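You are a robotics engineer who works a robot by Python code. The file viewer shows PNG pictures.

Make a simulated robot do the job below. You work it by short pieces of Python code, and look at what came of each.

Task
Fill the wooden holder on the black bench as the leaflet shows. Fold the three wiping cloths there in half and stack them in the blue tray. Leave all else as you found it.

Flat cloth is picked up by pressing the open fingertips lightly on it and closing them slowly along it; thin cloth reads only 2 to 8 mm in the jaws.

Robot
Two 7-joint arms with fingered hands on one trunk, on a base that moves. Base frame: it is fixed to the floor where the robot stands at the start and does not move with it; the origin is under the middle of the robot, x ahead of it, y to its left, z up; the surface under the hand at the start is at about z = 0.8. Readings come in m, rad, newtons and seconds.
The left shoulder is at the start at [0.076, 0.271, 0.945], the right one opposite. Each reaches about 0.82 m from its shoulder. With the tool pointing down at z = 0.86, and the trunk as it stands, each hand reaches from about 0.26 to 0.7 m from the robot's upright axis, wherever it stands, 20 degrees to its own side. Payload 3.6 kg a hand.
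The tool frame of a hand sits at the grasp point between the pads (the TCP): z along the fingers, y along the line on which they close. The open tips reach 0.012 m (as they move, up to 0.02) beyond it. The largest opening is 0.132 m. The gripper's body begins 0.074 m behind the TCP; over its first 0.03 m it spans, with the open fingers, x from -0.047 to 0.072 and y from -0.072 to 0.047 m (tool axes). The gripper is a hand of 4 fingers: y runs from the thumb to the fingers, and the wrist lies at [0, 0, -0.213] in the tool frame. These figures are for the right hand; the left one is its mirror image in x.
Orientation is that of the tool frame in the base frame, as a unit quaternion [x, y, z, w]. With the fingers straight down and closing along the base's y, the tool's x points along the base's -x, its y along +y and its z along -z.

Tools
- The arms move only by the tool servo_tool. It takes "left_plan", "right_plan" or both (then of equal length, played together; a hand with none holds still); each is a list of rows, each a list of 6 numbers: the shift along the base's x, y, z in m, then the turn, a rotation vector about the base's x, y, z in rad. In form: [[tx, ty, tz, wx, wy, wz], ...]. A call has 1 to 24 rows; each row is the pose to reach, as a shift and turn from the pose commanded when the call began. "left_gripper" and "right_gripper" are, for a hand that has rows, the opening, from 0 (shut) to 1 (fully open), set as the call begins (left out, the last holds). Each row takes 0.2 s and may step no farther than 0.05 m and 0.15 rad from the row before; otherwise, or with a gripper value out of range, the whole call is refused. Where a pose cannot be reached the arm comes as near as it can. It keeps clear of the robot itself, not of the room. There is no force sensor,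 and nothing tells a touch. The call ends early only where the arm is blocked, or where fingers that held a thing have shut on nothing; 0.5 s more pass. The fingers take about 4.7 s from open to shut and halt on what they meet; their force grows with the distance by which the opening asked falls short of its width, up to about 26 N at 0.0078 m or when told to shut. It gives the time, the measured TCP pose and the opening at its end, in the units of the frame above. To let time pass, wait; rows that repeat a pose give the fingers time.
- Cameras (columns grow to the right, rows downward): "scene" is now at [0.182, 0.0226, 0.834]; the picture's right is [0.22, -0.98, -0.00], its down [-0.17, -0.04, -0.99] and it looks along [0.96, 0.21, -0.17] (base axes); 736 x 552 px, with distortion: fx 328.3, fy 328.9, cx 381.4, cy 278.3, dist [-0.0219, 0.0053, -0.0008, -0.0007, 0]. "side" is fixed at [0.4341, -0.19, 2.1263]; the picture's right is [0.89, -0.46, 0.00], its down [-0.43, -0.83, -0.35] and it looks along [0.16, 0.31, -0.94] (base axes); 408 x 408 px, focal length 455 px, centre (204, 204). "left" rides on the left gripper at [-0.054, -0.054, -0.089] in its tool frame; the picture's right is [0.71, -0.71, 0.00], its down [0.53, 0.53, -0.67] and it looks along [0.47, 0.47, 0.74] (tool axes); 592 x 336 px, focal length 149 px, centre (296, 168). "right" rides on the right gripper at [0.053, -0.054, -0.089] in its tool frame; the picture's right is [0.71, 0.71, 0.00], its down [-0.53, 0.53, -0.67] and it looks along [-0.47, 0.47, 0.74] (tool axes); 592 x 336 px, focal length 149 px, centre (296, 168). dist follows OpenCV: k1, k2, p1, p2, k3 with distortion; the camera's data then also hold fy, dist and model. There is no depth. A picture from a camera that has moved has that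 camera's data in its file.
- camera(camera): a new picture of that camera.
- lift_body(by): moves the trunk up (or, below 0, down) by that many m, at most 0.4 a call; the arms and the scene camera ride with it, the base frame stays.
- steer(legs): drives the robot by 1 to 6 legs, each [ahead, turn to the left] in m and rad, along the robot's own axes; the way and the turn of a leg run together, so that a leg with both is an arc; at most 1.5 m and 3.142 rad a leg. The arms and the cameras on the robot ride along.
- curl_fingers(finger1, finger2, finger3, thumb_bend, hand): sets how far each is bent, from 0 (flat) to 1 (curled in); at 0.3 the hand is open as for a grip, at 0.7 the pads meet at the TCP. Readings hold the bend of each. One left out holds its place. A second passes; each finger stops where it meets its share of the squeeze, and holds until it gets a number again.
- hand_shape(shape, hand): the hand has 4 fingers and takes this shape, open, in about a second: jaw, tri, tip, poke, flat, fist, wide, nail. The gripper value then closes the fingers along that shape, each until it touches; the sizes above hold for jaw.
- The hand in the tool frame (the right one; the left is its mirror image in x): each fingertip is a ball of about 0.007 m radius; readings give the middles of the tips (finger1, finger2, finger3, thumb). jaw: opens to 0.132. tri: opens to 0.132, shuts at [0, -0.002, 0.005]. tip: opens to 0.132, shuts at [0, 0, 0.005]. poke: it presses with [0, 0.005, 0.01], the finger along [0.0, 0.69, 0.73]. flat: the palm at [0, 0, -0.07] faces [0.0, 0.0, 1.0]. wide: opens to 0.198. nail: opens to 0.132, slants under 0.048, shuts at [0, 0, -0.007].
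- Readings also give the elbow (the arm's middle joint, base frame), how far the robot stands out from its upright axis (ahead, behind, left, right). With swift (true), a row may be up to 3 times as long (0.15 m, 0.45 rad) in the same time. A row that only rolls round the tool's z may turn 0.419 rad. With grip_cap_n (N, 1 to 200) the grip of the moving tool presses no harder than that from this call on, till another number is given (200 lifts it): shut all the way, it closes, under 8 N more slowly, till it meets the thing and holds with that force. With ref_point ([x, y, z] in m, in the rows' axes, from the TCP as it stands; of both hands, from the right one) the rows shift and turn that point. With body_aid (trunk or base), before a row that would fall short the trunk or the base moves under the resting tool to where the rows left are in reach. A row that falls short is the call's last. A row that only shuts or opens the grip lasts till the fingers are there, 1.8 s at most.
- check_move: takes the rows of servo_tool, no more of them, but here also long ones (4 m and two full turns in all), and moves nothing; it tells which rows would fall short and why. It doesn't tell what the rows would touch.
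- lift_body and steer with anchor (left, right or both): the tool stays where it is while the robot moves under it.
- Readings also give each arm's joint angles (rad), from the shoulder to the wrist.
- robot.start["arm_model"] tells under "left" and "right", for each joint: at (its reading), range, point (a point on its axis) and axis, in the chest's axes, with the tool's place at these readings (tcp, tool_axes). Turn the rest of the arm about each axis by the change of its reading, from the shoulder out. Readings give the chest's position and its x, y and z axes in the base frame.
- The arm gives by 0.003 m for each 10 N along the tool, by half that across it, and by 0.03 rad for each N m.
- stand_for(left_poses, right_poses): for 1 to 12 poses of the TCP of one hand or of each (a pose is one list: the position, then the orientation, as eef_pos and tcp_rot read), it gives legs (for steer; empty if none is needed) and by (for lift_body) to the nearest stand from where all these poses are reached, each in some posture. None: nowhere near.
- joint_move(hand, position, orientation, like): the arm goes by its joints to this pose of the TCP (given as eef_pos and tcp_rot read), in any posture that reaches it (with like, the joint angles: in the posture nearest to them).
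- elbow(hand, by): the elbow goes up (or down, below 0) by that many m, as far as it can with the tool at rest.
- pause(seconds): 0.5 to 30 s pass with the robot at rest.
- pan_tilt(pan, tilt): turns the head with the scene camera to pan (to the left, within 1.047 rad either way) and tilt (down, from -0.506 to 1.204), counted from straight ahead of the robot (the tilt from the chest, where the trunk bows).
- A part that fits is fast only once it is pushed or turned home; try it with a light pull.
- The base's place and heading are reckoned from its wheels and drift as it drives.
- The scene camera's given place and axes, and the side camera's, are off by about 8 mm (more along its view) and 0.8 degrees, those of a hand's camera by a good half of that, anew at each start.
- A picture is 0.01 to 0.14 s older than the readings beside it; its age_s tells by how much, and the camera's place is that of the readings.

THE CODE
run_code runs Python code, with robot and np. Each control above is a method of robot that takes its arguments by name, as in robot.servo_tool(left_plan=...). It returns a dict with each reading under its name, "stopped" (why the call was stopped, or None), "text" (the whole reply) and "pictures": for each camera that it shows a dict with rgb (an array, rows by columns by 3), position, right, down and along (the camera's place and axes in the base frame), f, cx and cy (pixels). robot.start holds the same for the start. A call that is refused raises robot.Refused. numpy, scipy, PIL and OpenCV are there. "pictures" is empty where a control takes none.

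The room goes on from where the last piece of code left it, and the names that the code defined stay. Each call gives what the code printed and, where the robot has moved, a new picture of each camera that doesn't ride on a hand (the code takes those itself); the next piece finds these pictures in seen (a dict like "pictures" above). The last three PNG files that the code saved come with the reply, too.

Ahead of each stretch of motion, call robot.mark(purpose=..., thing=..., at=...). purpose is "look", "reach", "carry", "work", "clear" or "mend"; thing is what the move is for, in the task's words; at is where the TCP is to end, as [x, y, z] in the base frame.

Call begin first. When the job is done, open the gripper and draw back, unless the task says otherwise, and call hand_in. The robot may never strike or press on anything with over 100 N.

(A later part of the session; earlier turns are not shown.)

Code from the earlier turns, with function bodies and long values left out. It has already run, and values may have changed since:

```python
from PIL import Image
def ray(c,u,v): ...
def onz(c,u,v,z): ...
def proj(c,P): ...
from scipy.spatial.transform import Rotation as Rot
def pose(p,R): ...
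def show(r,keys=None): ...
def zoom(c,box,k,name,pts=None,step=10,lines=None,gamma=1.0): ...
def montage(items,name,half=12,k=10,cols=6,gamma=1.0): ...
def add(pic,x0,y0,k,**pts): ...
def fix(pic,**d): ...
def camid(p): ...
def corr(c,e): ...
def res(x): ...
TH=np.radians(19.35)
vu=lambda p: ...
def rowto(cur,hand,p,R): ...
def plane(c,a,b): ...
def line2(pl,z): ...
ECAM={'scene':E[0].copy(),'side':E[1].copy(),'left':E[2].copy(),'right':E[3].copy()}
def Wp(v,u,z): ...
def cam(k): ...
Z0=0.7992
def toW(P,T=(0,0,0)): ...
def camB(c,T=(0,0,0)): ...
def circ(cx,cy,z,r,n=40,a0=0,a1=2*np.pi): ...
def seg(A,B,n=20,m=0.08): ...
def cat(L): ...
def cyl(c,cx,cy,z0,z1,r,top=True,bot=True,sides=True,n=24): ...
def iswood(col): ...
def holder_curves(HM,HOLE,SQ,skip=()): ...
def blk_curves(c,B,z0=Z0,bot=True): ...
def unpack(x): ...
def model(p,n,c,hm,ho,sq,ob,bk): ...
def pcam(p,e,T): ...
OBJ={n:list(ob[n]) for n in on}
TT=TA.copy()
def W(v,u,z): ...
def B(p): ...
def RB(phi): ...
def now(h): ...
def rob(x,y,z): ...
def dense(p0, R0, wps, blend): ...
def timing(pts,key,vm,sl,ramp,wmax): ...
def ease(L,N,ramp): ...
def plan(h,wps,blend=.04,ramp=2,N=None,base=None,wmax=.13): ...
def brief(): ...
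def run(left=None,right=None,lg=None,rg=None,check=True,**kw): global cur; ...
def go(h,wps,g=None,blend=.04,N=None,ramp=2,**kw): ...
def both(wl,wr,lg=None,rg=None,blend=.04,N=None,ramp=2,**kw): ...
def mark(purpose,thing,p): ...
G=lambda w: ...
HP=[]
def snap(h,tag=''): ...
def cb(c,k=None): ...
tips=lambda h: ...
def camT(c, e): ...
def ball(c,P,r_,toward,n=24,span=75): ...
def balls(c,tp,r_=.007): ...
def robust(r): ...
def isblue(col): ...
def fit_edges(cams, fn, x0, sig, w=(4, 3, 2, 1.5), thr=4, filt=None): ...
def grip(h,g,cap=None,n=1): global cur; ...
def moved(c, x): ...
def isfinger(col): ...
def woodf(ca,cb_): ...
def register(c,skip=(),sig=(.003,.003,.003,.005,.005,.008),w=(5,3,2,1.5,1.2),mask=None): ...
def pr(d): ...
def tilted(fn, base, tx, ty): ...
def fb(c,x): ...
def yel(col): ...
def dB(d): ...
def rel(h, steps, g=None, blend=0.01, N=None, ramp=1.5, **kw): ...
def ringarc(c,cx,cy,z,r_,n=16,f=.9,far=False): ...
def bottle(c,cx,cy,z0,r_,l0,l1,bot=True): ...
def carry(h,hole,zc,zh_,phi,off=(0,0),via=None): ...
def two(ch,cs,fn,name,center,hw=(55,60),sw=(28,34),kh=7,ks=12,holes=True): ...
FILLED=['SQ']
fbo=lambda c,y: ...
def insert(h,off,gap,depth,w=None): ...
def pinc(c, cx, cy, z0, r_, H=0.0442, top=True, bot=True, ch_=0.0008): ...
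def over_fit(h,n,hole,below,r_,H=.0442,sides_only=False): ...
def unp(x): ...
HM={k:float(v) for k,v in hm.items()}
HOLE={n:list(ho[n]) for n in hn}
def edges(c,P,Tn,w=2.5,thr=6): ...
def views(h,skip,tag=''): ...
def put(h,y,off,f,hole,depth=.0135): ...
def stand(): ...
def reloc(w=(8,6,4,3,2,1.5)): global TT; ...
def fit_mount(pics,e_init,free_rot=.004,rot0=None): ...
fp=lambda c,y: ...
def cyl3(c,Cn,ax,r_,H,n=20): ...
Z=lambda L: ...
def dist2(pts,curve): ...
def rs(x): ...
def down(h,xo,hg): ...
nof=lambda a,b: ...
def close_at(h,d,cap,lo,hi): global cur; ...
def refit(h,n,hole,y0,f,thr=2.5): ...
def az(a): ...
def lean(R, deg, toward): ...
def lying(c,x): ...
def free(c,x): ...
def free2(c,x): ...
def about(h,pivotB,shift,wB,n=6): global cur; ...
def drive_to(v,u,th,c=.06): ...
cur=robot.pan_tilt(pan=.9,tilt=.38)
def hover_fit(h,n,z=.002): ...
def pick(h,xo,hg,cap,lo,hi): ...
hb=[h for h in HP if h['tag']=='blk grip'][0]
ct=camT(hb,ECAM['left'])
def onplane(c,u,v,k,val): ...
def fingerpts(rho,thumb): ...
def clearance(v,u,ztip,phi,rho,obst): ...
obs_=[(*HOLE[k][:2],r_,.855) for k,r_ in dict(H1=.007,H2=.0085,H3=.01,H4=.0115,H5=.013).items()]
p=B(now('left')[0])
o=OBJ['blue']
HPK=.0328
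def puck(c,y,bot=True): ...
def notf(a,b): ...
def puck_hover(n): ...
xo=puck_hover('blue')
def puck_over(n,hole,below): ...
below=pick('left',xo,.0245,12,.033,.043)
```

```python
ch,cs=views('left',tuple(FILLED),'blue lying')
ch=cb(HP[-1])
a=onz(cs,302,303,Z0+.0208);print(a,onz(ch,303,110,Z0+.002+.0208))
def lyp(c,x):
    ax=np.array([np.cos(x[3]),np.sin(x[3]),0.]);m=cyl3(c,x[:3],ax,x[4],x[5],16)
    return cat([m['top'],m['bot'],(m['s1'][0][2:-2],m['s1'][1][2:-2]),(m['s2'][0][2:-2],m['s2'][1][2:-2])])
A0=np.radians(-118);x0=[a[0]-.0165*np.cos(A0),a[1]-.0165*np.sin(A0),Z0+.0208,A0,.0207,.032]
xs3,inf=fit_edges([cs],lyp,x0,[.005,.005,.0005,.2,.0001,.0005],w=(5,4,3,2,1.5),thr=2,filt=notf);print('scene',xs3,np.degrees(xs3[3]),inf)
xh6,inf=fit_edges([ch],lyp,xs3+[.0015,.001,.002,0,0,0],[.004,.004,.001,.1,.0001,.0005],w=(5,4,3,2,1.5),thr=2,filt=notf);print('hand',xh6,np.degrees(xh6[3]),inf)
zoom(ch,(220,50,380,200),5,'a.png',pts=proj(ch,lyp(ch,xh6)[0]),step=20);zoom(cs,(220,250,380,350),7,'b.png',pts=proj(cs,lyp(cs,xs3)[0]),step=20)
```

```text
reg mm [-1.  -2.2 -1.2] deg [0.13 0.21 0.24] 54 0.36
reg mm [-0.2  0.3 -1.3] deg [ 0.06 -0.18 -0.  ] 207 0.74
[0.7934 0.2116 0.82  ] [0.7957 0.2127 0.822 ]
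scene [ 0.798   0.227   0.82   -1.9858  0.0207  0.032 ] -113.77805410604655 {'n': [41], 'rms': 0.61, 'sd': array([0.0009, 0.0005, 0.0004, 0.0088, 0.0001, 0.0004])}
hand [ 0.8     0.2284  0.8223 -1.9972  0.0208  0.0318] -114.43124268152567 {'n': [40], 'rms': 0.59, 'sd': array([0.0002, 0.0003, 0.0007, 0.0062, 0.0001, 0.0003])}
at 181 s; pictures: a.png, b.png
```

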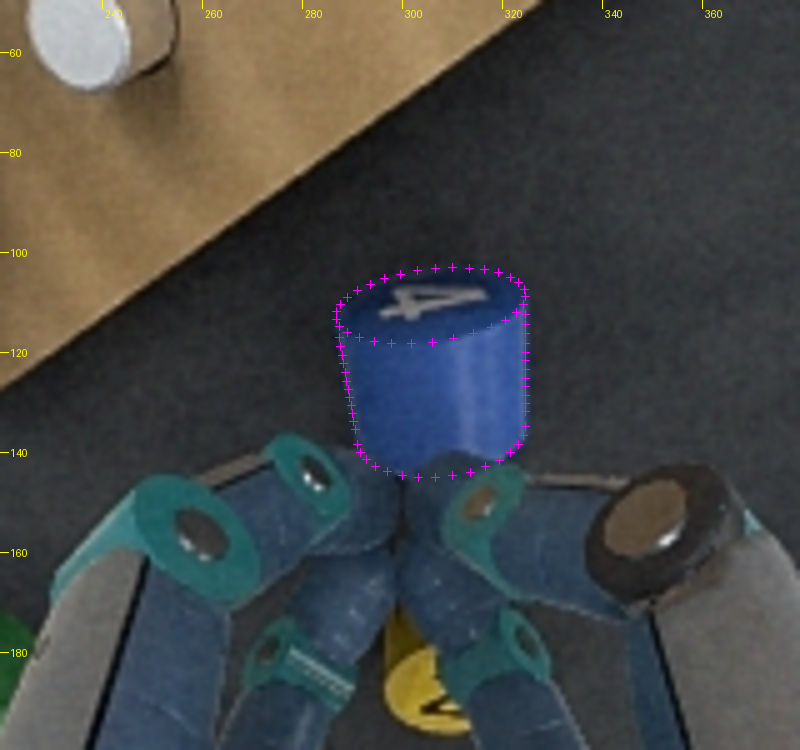

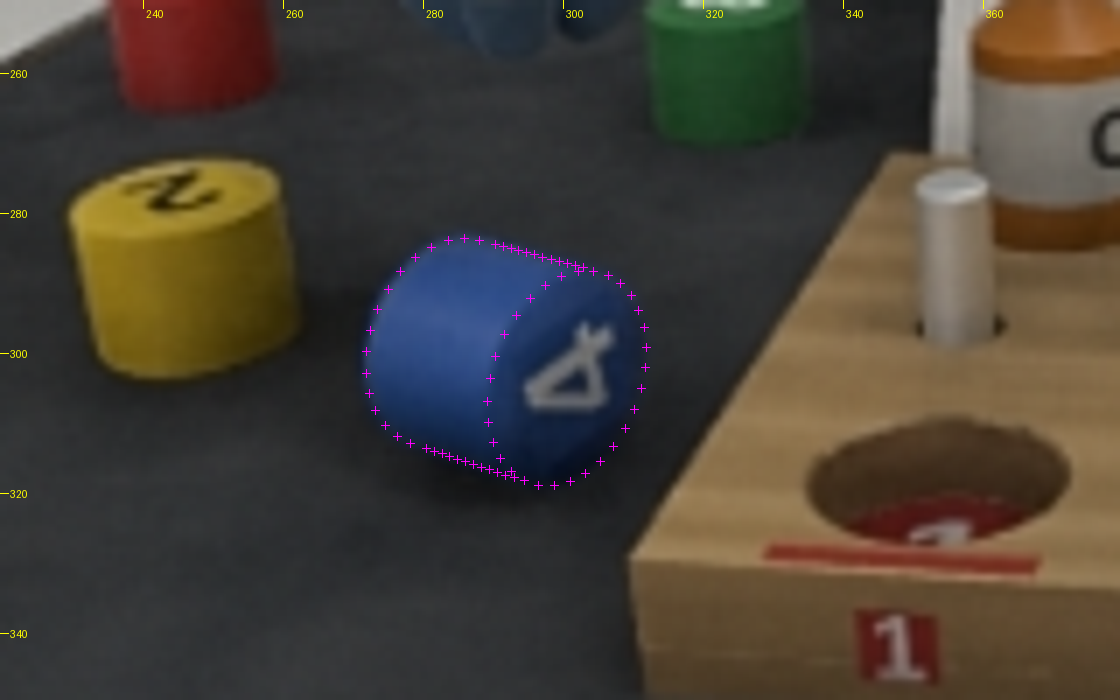

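```python
import inspect
brief()
```

```text
left vuz [0.8058 0.2191 0.8997] phi -76.6 zaxis [ 0.001 -0.001 -1.   ] w 0.0201 q [1.312, 1.951, -1.539, 2.218, -1.45, 1.183, -1.614]
right vuz [ 0.3025 -0.3813  1.0005] phi -54.1 zaxis [ 0.001  0.002 -1.   ] w 0.0602 q [1.384, 1.459, -1.04, 2.171, 1.836, -1.627, -0.36]
t 180.6 stopped stopped in row 6 (left hand): the held thing left the tool; the commanded pose is now the measured one chest [0.2152, 0.1731, 1.1126]
at 181 s; pictures: none, as the robot has not moved
```

```python
cs=cam('scene');cd=cam('side');ch=snap('left','resume')
Image.fromarray(cs['rgb']).resize((1472,1104),Image.BICUBIC).save('a.png')
Image.fromarray(cd['rgb']).resize((1224,1224),Image.BICUBIC).save('b.png')
Image.fromarray(ch['rgb']).resize((1480,840),Image.BICUBIC).save('c.png')
print({k:v for k,v in cur.items() if k not in('pictures','text')})
```

```text
{'stopped': 'stopped in row 6 (left hand): the held thing left the tool; the commanded pose is now the measured one', 'time_s': 180.6, 'left_eef_pos': [0.6821, 0.4746, 0.8997], 'left_tcp_rot': [0.477, 0.879, 0.0, 0.001], 'left_width': 0.0201, 'left_shape': 'jaw', 'left_bend': [0.66, 0.67, 0.68, 0.63], 'left_fingertips': [[-0.0143, 0.0005, 0.0049], [0.0001, 0.0129, 0.0044], [0.011, -0.0003, 0.0046], [-0.0001, -0.0157, 0.005]], 'left_joint angles': [1.312, 1.951, -1.539, 2.218, -1.45, 1.183, -1.614], 'left_elbow': [0.5021, 0.6771, 1.2191], 'right_eef_pos': [0.41, -0.2601, 1.0005], 'right_tcp_rot': [0.296, 0.955, 0.001, 0.0], 'right_width': 0.0602, 'right_shape': 'jaw', 'right_bend': [0.52, 0.52, 0.52, 0.52], 'right_fingertips': [[0.0376, 0.0001, 0.0045], [-0.0004, 0.0358, 0.0052], [-0.0372, -0.0001, 0.0049], [0.0001, -0.0369, 0.0052]], 'right_joint angles': [1.384, 1.459, -1.04, 2.171, 1.836, -1.627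, -0.36], 'right_elbow': [0.158, -0.402, 1.1911], "left joints allow a turn about the tool's z of": [1.396, -4.538], 'trunk travel left (down, up)': [-0.39, 0.286], 'robot x, y, heading': [0.2056, 0.178, -0.434], 'stands out': [0.44, 0.26, 0.65, 0.61], 'chest position': [0.2152, 0.1731, 1.1126], 'chest axes': [[0.9059, -0.4213, -0.0428], [0.4217, 0.9067, 0.0002], [0.0387, -0.0182, 0.9991]], 'head pan, tilt': [0.902, 0.379], 'stopped in row 6 (left hand)': 'the held thing left the tool; the commanded pose is now the measured one'}
at 181 s; pictures: a.png, b.png, c.png
```

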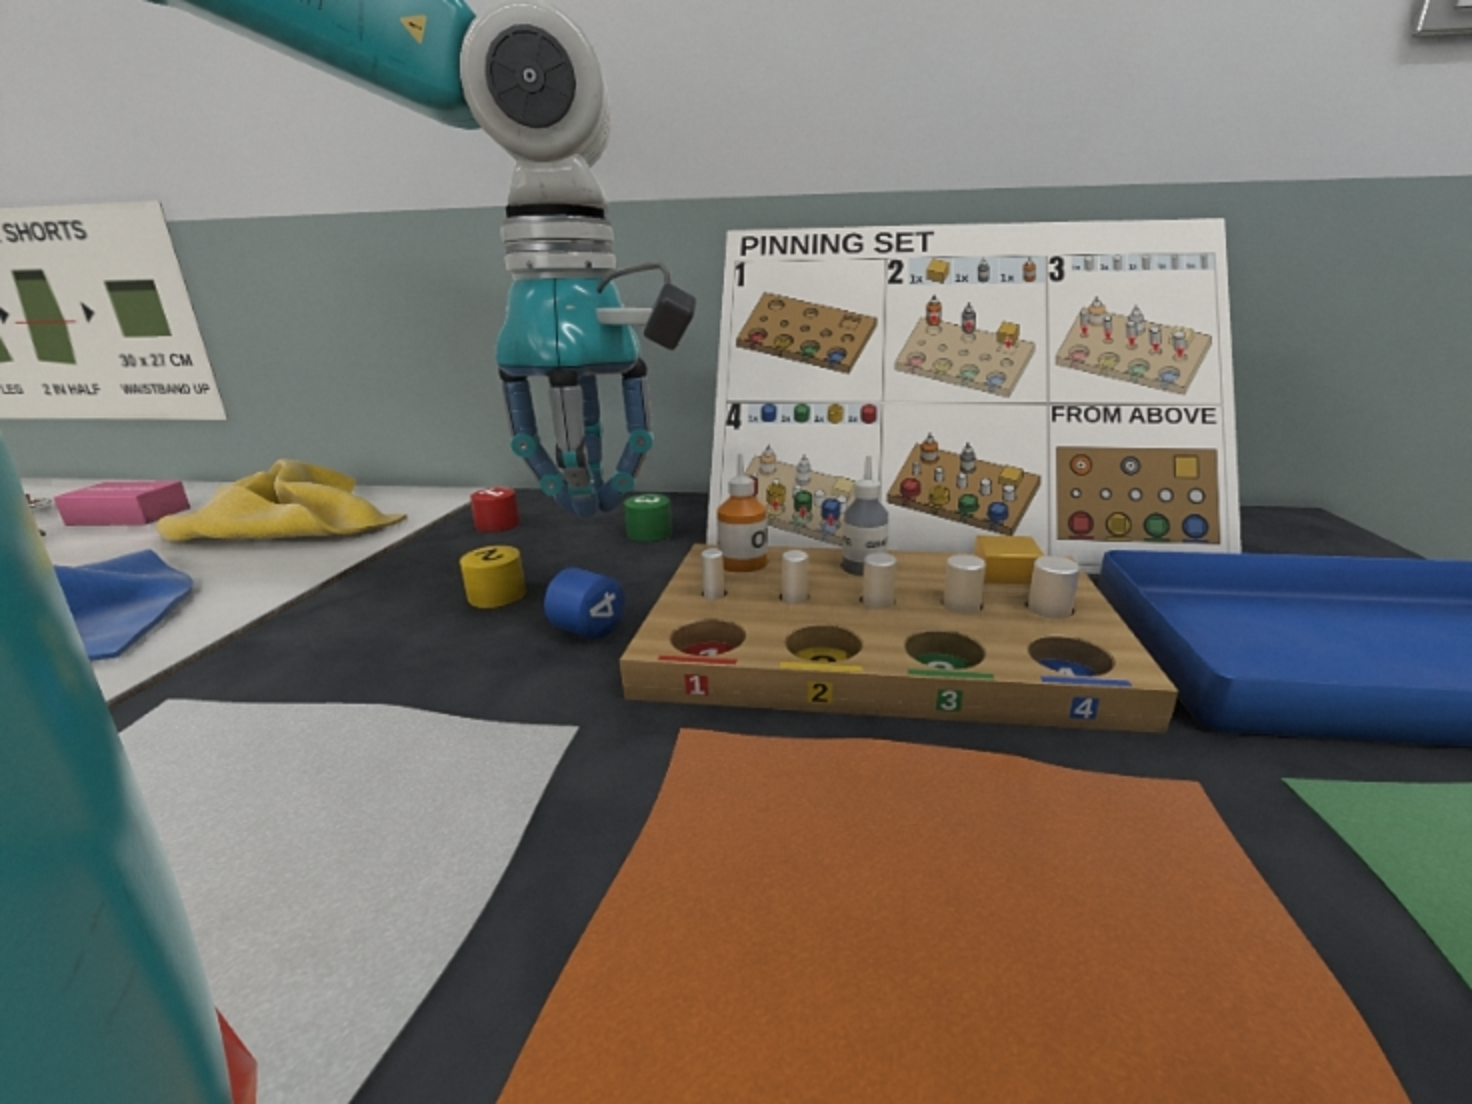

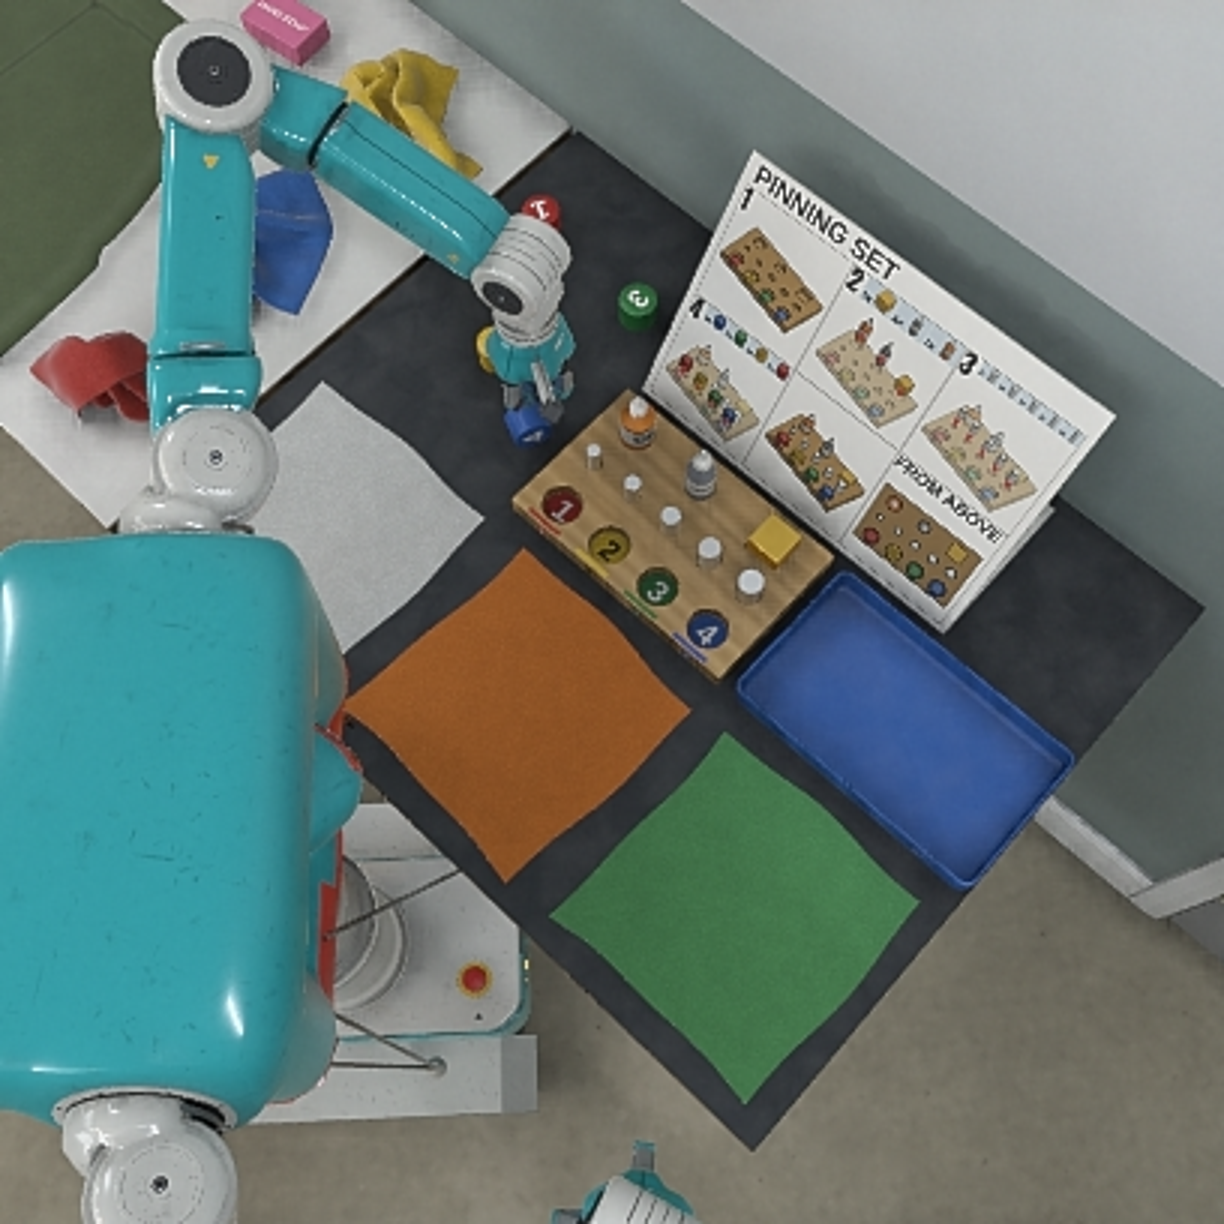

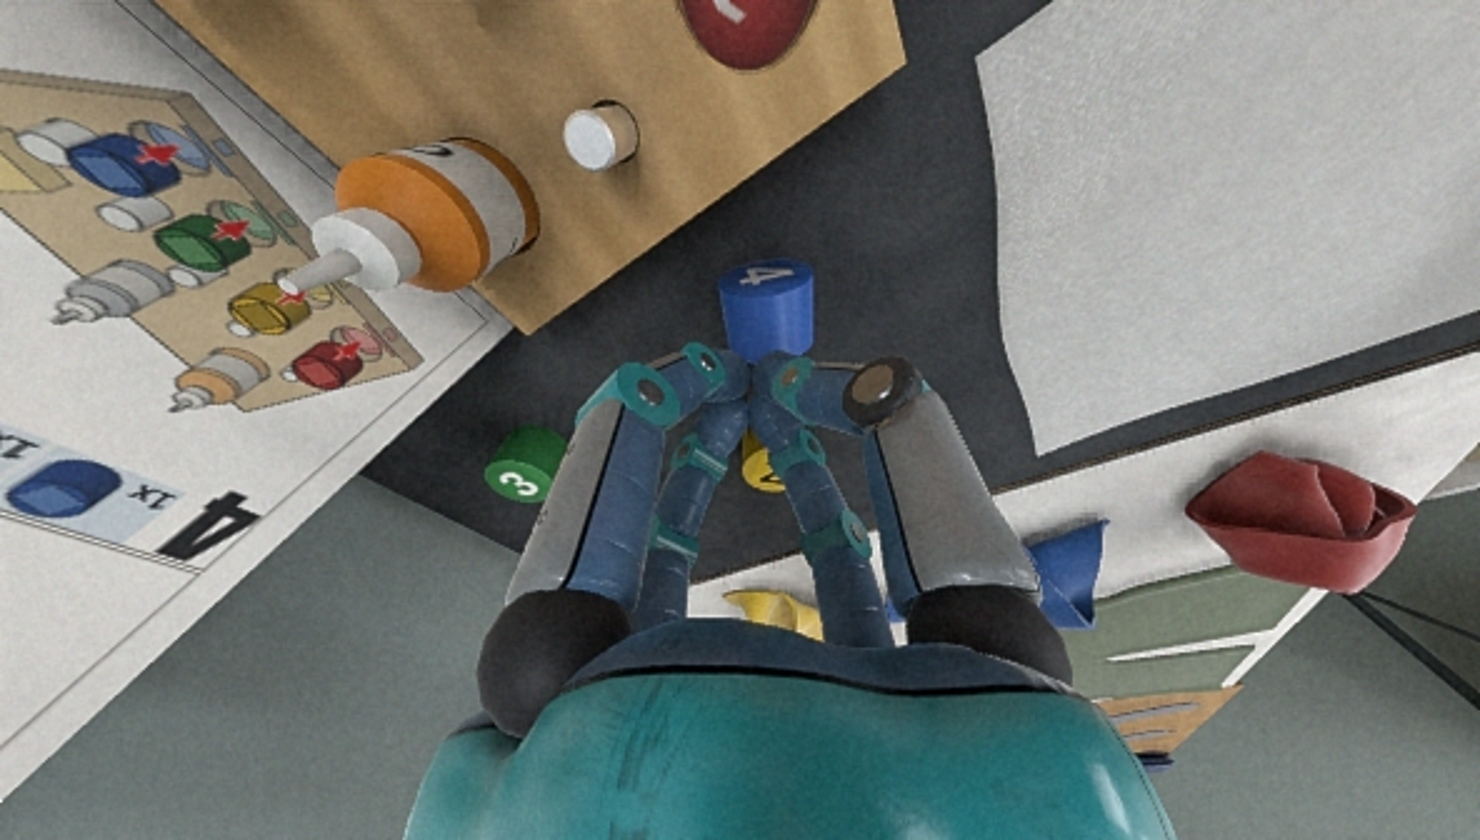

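```python
print(xh6)
fdir=az(-114.4);pc=np.array([.800,.2284,.8223])
tg=pc+.004*fdir
# dry checks of the whole righting path (nothing moves)
def chk(h,poses):
    p0,R0=now(h);rows=[list(map(float,np.r_[p-p0,(R*R0.inv()).as_rotvec()])) for p,R in poses]
    return robot.check_move(**{h+'_plan':rows})['text']
for la in (100,120,140,160):
    ph=la-180
    print(la,chk('left',[(W(tg[0],tg[1],.87),RB(-114.4)),(W(tg[0],tg[1],.832),RB(-114.4)),(W(tg[0],tg[1],.87),RB(-114.4)),
      (W(.78,.26,.875),lean(RB((ph-114.4)/2),30,(ph-114.4)/2+180)),(W(.76,.29,.86),lean(RB(ph),65,la)),(W(.76,.29,.832),lean(RB(ph),65,la))])[:400])
```

```text
[ 0.8     0.2284  0.8223 -1.9972  0.0208  0.0318]
100 every row is in reach
left fingertips at the last pose, as now bent (base frame): [[0.62, 0.518, 0.837], [0.627, 0.526, 0.829], [0.616, 0.524, 0.823], [0.609, 0.517, 0.829]]
120 every row is in reach
left fingertips at the last pose, as now bent (base frame): [[0.622, 0.52, 0.837], [0.626, 0.53, 0.829], [0.617, 0.524, 0.823], [0.612, 0.515, 0.829]]
140 every row is in reach
left fingertips at the last pose, as now bent (base frame): [[0.624, 0.523, 0.837], [0.624, 0.533, 0.829], [0.618, 0.525, 0.823], [0.616, 0.515, 0.829]]
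160 left hand would fall short: row 5, 6 (row 5: joint 2, 4 at its end (1 is at the shoulder); short by 0.025 m and 0.646 rad; another posture of the arm reaches the last pose; with body_aid the robot looks for a place from which the rows are in reach)
left fingertips at the last pose, as now bent (base frame): [[0.624, 0.526, 0.837], [0.621, 0.536, 0.829], [0.618, 0.526, 0.823], [0.62, 0.516, 0.829]]
at 181 s; pictures: scene, side
```

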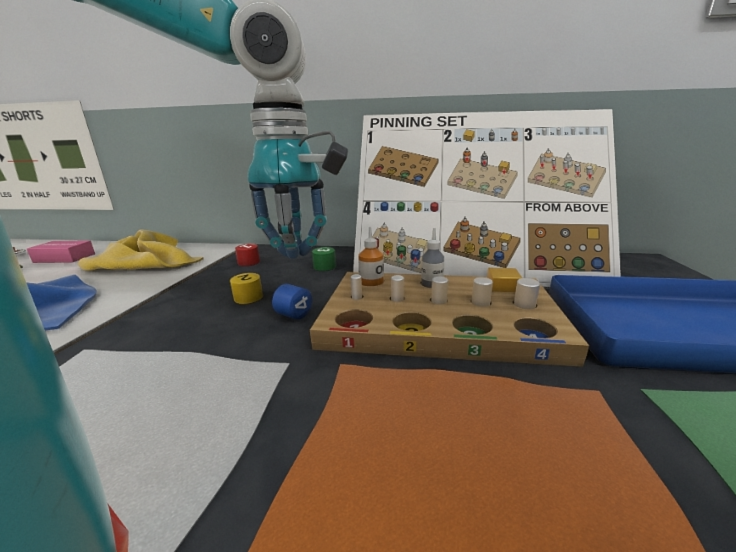

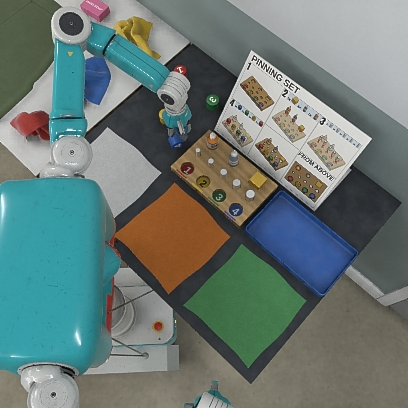

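```python
mark('mend','blue puck 4',W(tg[0],tg[1],.832))
cur=robot.curl_fingers(finger1=.55,finger2=.50,finger3=1.0,thumb_bend=.50,hand='left')
print(cur['left_bend'],cur['stopped'])
go('left',[(W(tg[0],tg[1],.866),RB(-114.4),.008)])
brief();print(cur['left_bend'],cur['left_fingertips'])
ch=snap('left','blue lying hover');cs=cam('scene')
c1=cb(ch);c2=cb(cs,'scene')
u,v=proj(c1,pc)[0]
a=zoom(c1,(u-90,v-70,u+90,v+70),5,None,pts=proj(c1,lyp(c1,xh6)[0]),step=20)
u,v=proj(c2,pc)[0]
b=zoom(c2,(u-45,v-90,u+45,v+25),8,None,step=20)
a.save('a.png');b.save('b.png')
```

```text
[0.61, 0.62, 0.8, 0.57] None
left vuz [0.7991 0.2244 0.8663] phi -114.6 zaxis [ 0.002 -0.004 -1.   ] w 0.0357 q [1.22, 1.929, -1.56, 2.236, -1.531, 1.084, -2.239]
right vuz [ 0.3027 -0.3813  1.0005] phi -54.1 zaxis [ 0.001  0.002 -1.   ] w 0.0602 q [1.384, 1.461, -1.04, 2.171, 1.836, -1.627, -0.36]
t 184.6 stopped None chest [0.2155, 0.1732, 1.1126]
[0.55, 0.5, 0.87, 0.5] [[-0.0312, 0.0001, 0.0052], [0.0, 0.0388, 0.0046], [-0.0154, 0.0, -0.0172], [0.0006, -0.0403, 0.0054]]
at 185 s; pictures: scene, side, a.png, b.png
```

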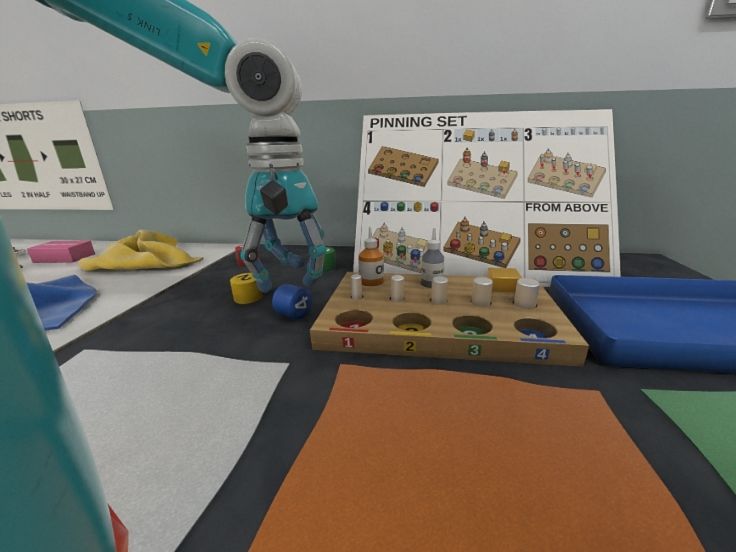

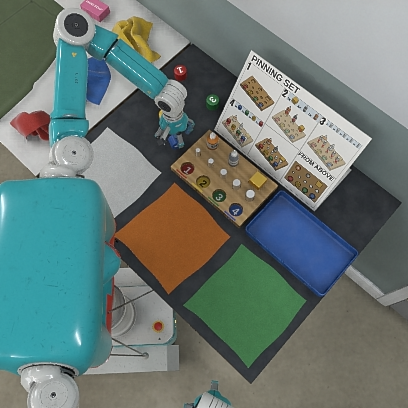

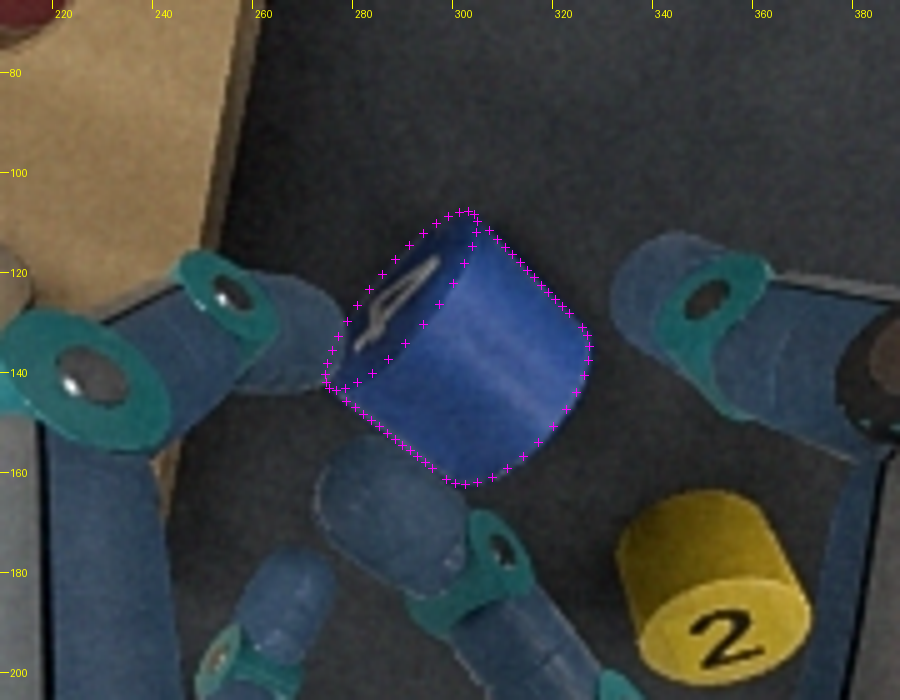

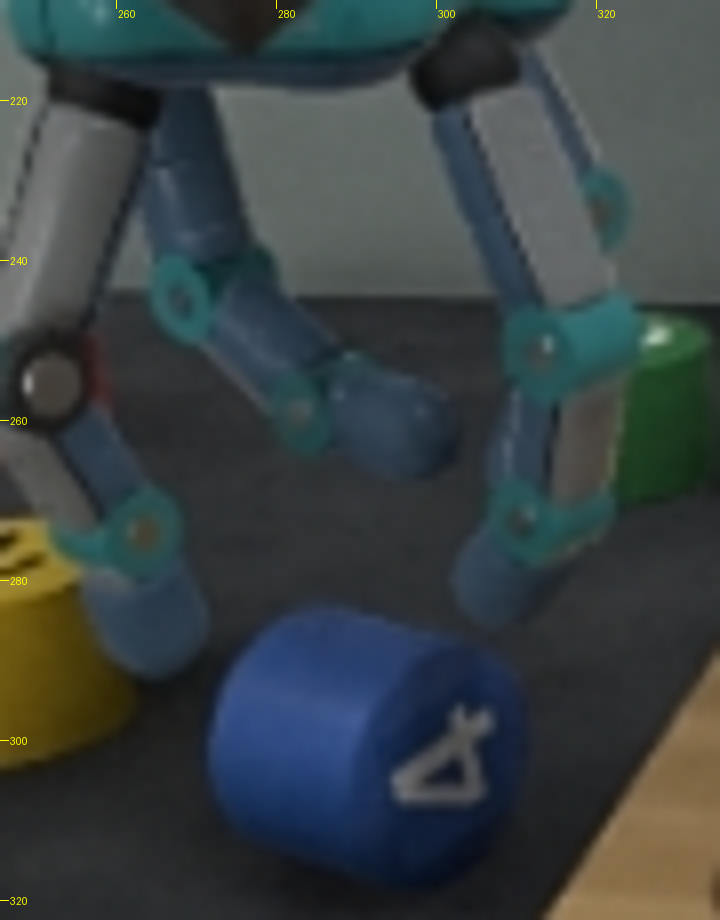

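```python
r=robot.camera(camera='scene');print({k:r[k] for k in r if k.startswith('left') or k=='time_s'})
x2,inf=fit_edges([c1],lyp,xh6,[.003,.003,.0005,.1,.0002,.0005],w=(3,2,1.5),thr=3,filt=notf);print(x2,inf,np.degrees(x2[3]))
print(B(now('left')[0]))
```

```text
{}
[ 0.8005  0.229   0.8223 -1.9869  0.0207  0.0319] {'n': [30], 'rms': 0.68, 'sd': array([0.0003, 0.0002, 0.0005, 0.007 , 0.0001, 0.0002])} -113.84008828654224
[0.7991 0.2244 0.8663]
at 185 s; pictures: none, as the robot has not moved
```

```python
r=robot.check_move(left_plan=[[0]*6]);print(r['text']);print([k for k in r])
import re,ast
def tips_now(h):
    t=robot.check_move(**{h+'_plan':[[0]*6]})['text'];return np.array(ast.literal_eval(t[t.index('[['):t.index(']]')+2]))
p,R=now('left');print(R.inv().apply(tips_now('left')-p))
```

```text
every row is in reach
left fingertips at the last pose, as now bent (base frame): [[0.671, 0.447, 0.861], [0.712, 0.474, 0.861], [0.672, 0.462, 0.883], [0.634, 0.481, 0.861]]
['stopped', 'text', 'every row is in reach', 'left fingertips at the last pose, as now bent (base frame)', 'pictures']
[[-0.0304 -0.0004  0.0054]
 [ 0.      0.0381  0.0054]
 [-0.0155 -0.0006 -0.0167]
 [ 0.0003 -0.0402  0.0052]]
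at 185 s; pictures: scene, side
```

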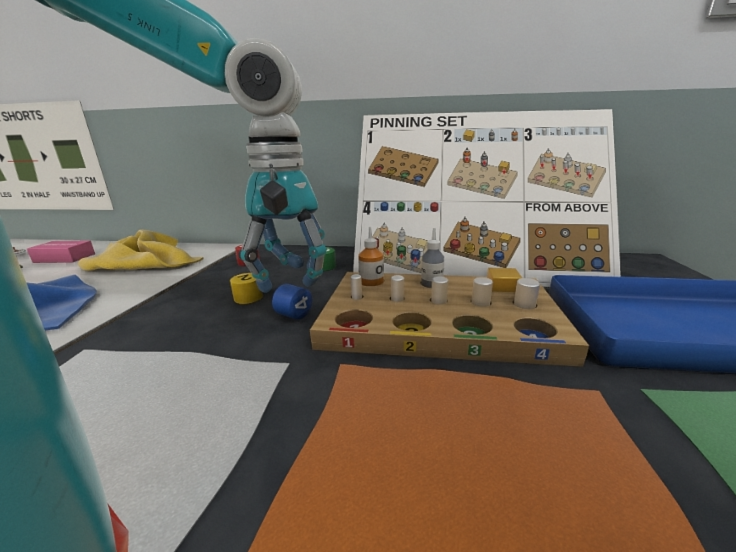

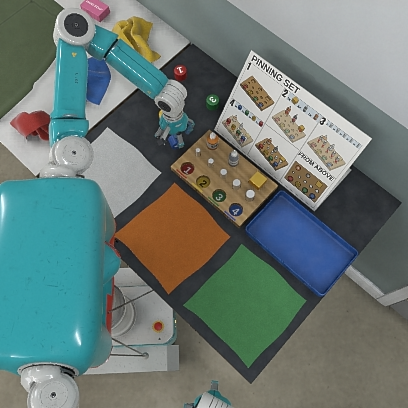

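```python
t2=x2[:3]+.004*az(np.degrees(x2[3]))
p=B(now('left')[0]);d=np.array([t2[0]-p[0],t2[1]-p[1],.8330-p[2]])
cur=run(left=plan('left',[(now('left')[0]+dB(d*[1,1,.35]),now('left')[1],.007),(now('left')[0]+dB(d),now('left')[1],.006)],blend=.01,ramp=1.5),grip_cap_n=22)
print(B(now('left')[0]),cur['left_bend'],cur['left_fingertips'],cur['stopped'])
ch=snap('left','blue lying down');cs=cam('scene');c1=cb(ch);c2=cb(cs,'scene')
u,v=proj(c1,pc)[0];zoom(c1,(u-90,v-70,u+90,v+70),5,'a.png',pts=proj(c1,lyp(c1,x2)[0]),step=20)
u,v=proj(c2,pc)[0];zoom(c2,(u-50,v-60,u+50,v+25),9,'b.png',step=20)
```

```text
[0.7987 0.2249 0.8335] [0.55, 0.5, 0.99, 0.5] [[-0.0312, 0.0001, 0.0052], [0.0, 0.0388, 0.0046], [-0.0174, 0.0002, -0.0381], [0.0006, -0.0403, 0.0054]] None
at 186 s; pictures: scene, side, a.png, b.png
```

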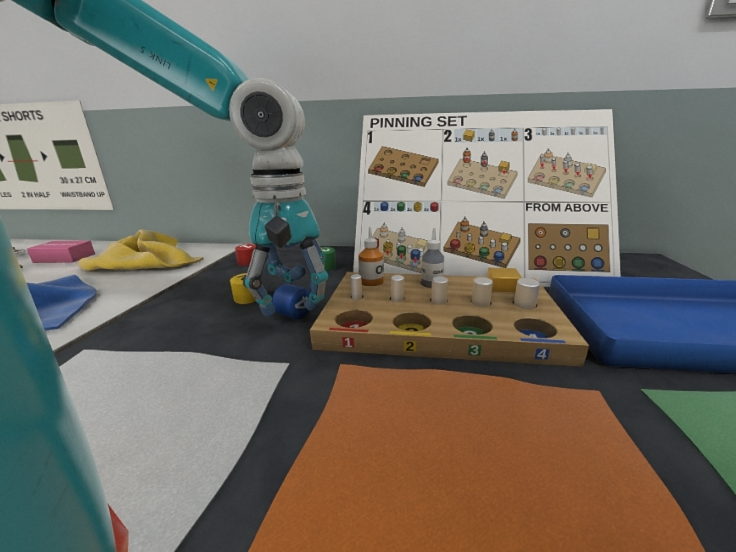

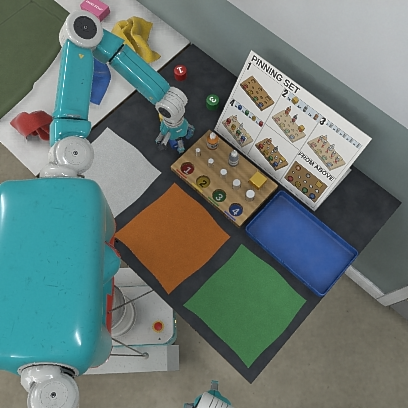

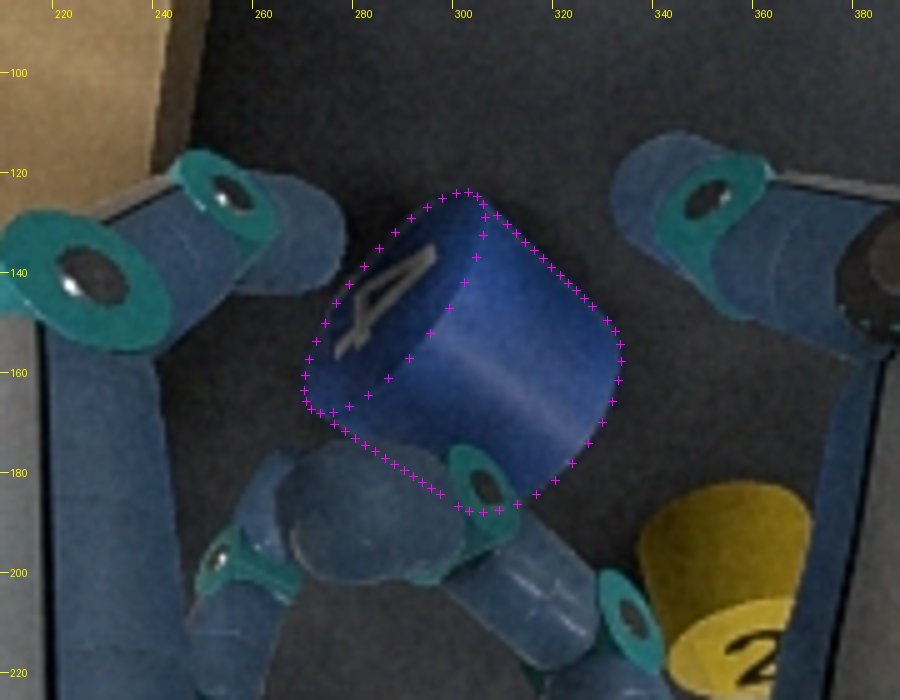

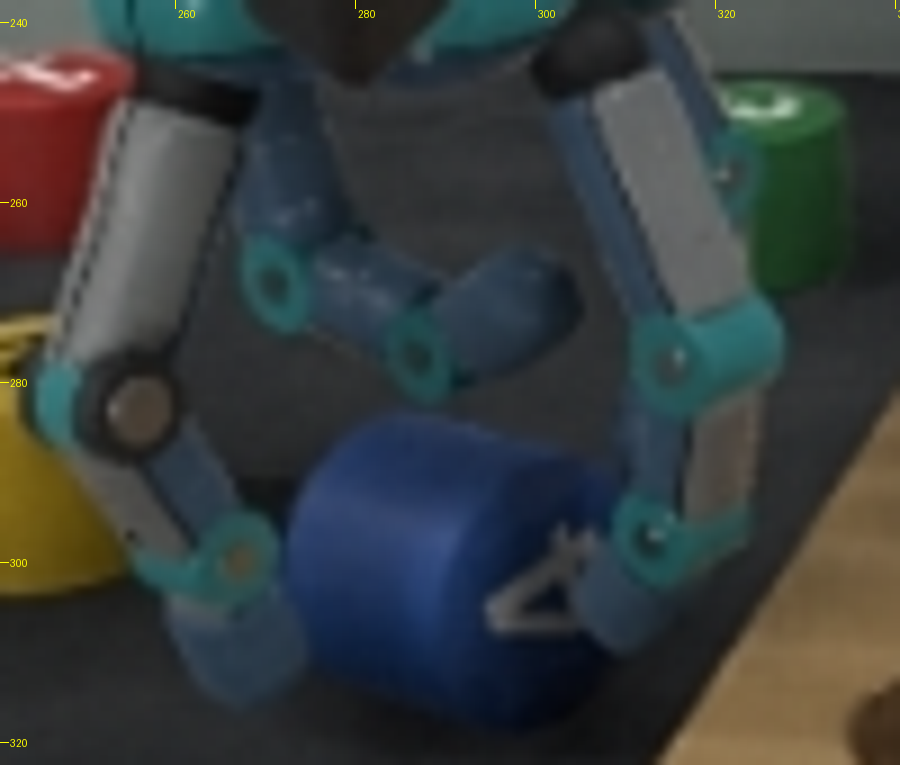

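```python
pB=B(now('left')[0]);RBt=Rot.from_euler('z',-(TH+TT[2]))*now('left')[1]
def inplane(c,u,v,y):
    o,d=ray(c,u,v);o=RBt.inv().apply(o-pB);d=RBt.inv().apply(d);return o+d*(y-o[1])/d[1]
for nm,a in (('knuckle',(333,208)),('distal',(306.5,183))): print(nm,inplane(c1,*a,-.009))
for nm,a in (('knuckle',(271,269)),('distal',(287,277))): print(nm,inplane(c2,*a,-.009))
```

```text
knuckle [ 0.0221 -0.009  -0.0339]
distal [-0.0023 -0.009  -0.0282]
knuckle [ 0.0254 -0.009  -0.0301]
distal [-0.0036 -0.009  -0.0245]
at 186 s; pictures: none, as the robot has not moved
```

```python
p=B(now('left')[0])
rel('left',[([t2[0]-p[0],t2[1]-p[1],.8272-p[2]],None,.004)])
cur=robot.curl_fingers(finger2=.610,thumb_bend=.616,hand='left')
print(cur['time_s'],B(now('left')[0]),cur['left_bend'],cur['left_fingertips'],cur['stopped'])
ch=snap('left','blue lying pinch');cs=cam('scene');c1=cb(ch);c2=cb(cs,'scene')
u,v=proj(c1,pc)[0];zoom(c1,(u-90,v-70,u+90,v+70),5,'a.png',pts=proj(c1,lyp(c1,x2)[0]),step=20)
u,v=proj(c2,pc)[0];zoom(c2,(u-50,v-60,u+50,v+25),9,'b.png',step=20)
```

```text
188.9 [0.7988 0.2261 0.8269] [0.55, 0.56, 1.0, 0.61] [[-0.0312, 0.0001, 0.0052], [0.0006, 0.0288, 0.0082], [-0.017, -0.0001, -0.0391], [-0.0002, -0.0215, 0.0048]] None
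at 189 s; pictures: scene, side, a.png, b.png
```

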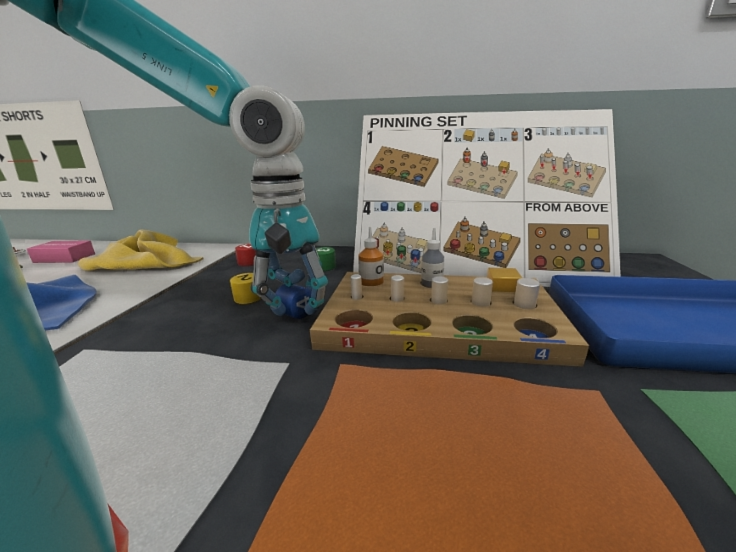

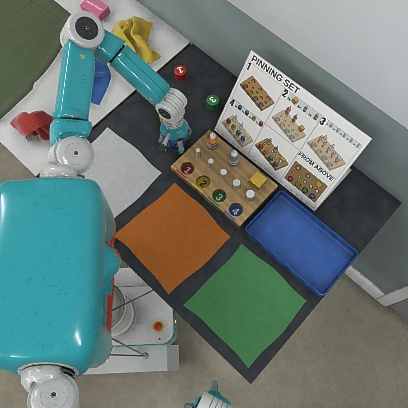

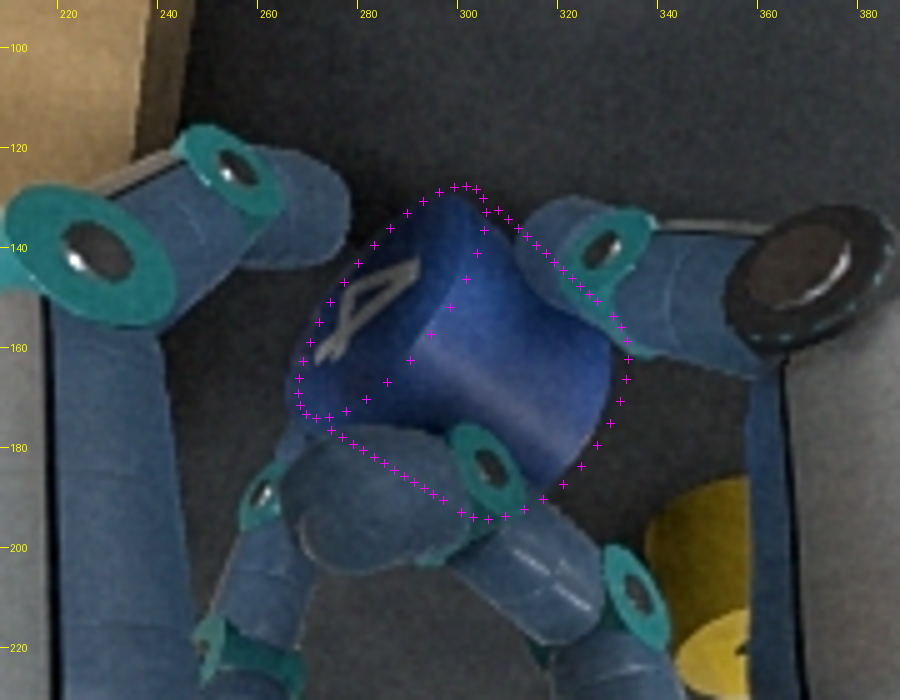

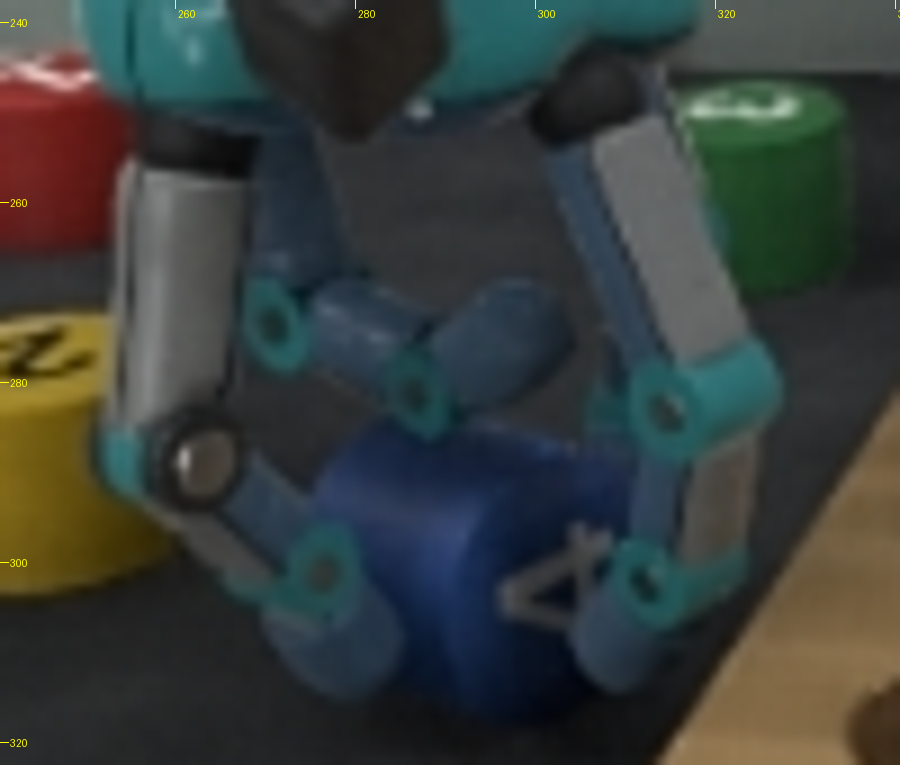

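```python
mark('mend','blue puck 4',W(.765,.255,.830))
p=B(now('left')[0])
wps=[(W(p[0],p[1],.843),now('left')[1],.005),(W(.782,.242,.844),lean(RB(-82),24,98),.01),(W(.765,.255,.838),lean(RB(-60),68,120),.01)]
go('left',wps,blend=.008,N=20)
brief();print(cur['left_bend'],cur['left_fingertips'])
ch=snap('left','blue leaned');cs=cam('scene');c1=cb(ch);c2=cb(cs,'scene');q=B(now('left')[0])
u,v=proj(c1,q)[0];zoom(c1,(u-90,v-70,u+90,v+70),5,'a.png',step=20)
u,v=proj(c2,q)[0];zoom(c2,(u-110,v-70,u+50,v+40),7,'b.png',step=20)
```

```text
left vuz [0.7646 0.2552 0.8379] phi -60.0 zaxis [ 0.464 -0.801 -0.378] w 0.0217 q [-0.777, 0.354, 0.634, 2.243, -1.473, 0.834, -2.594]
right vuz [ 0.3026 -0.3811  1.0006] phi -54.1 zaxis [ 0.001  0.002 -1.   ] w 0.0602 q [1.384, 1.461, -1.04, 2.171, 1.836, -1.627, -0.36]
t 195.6 stopped None chest [0.2153, 0.1734, 1.1125]
[0.55, 0.55, 1.0, 0.61] [[-0.0312, 0.0001, 0.0052], [0.0004, 0.031, 0.0075], [-0.017, -0.0001, -0.0391], [0.0001, -0.0183, 0.0031]]
at 196 s; pictures: scene, side, a.png, b.png
```

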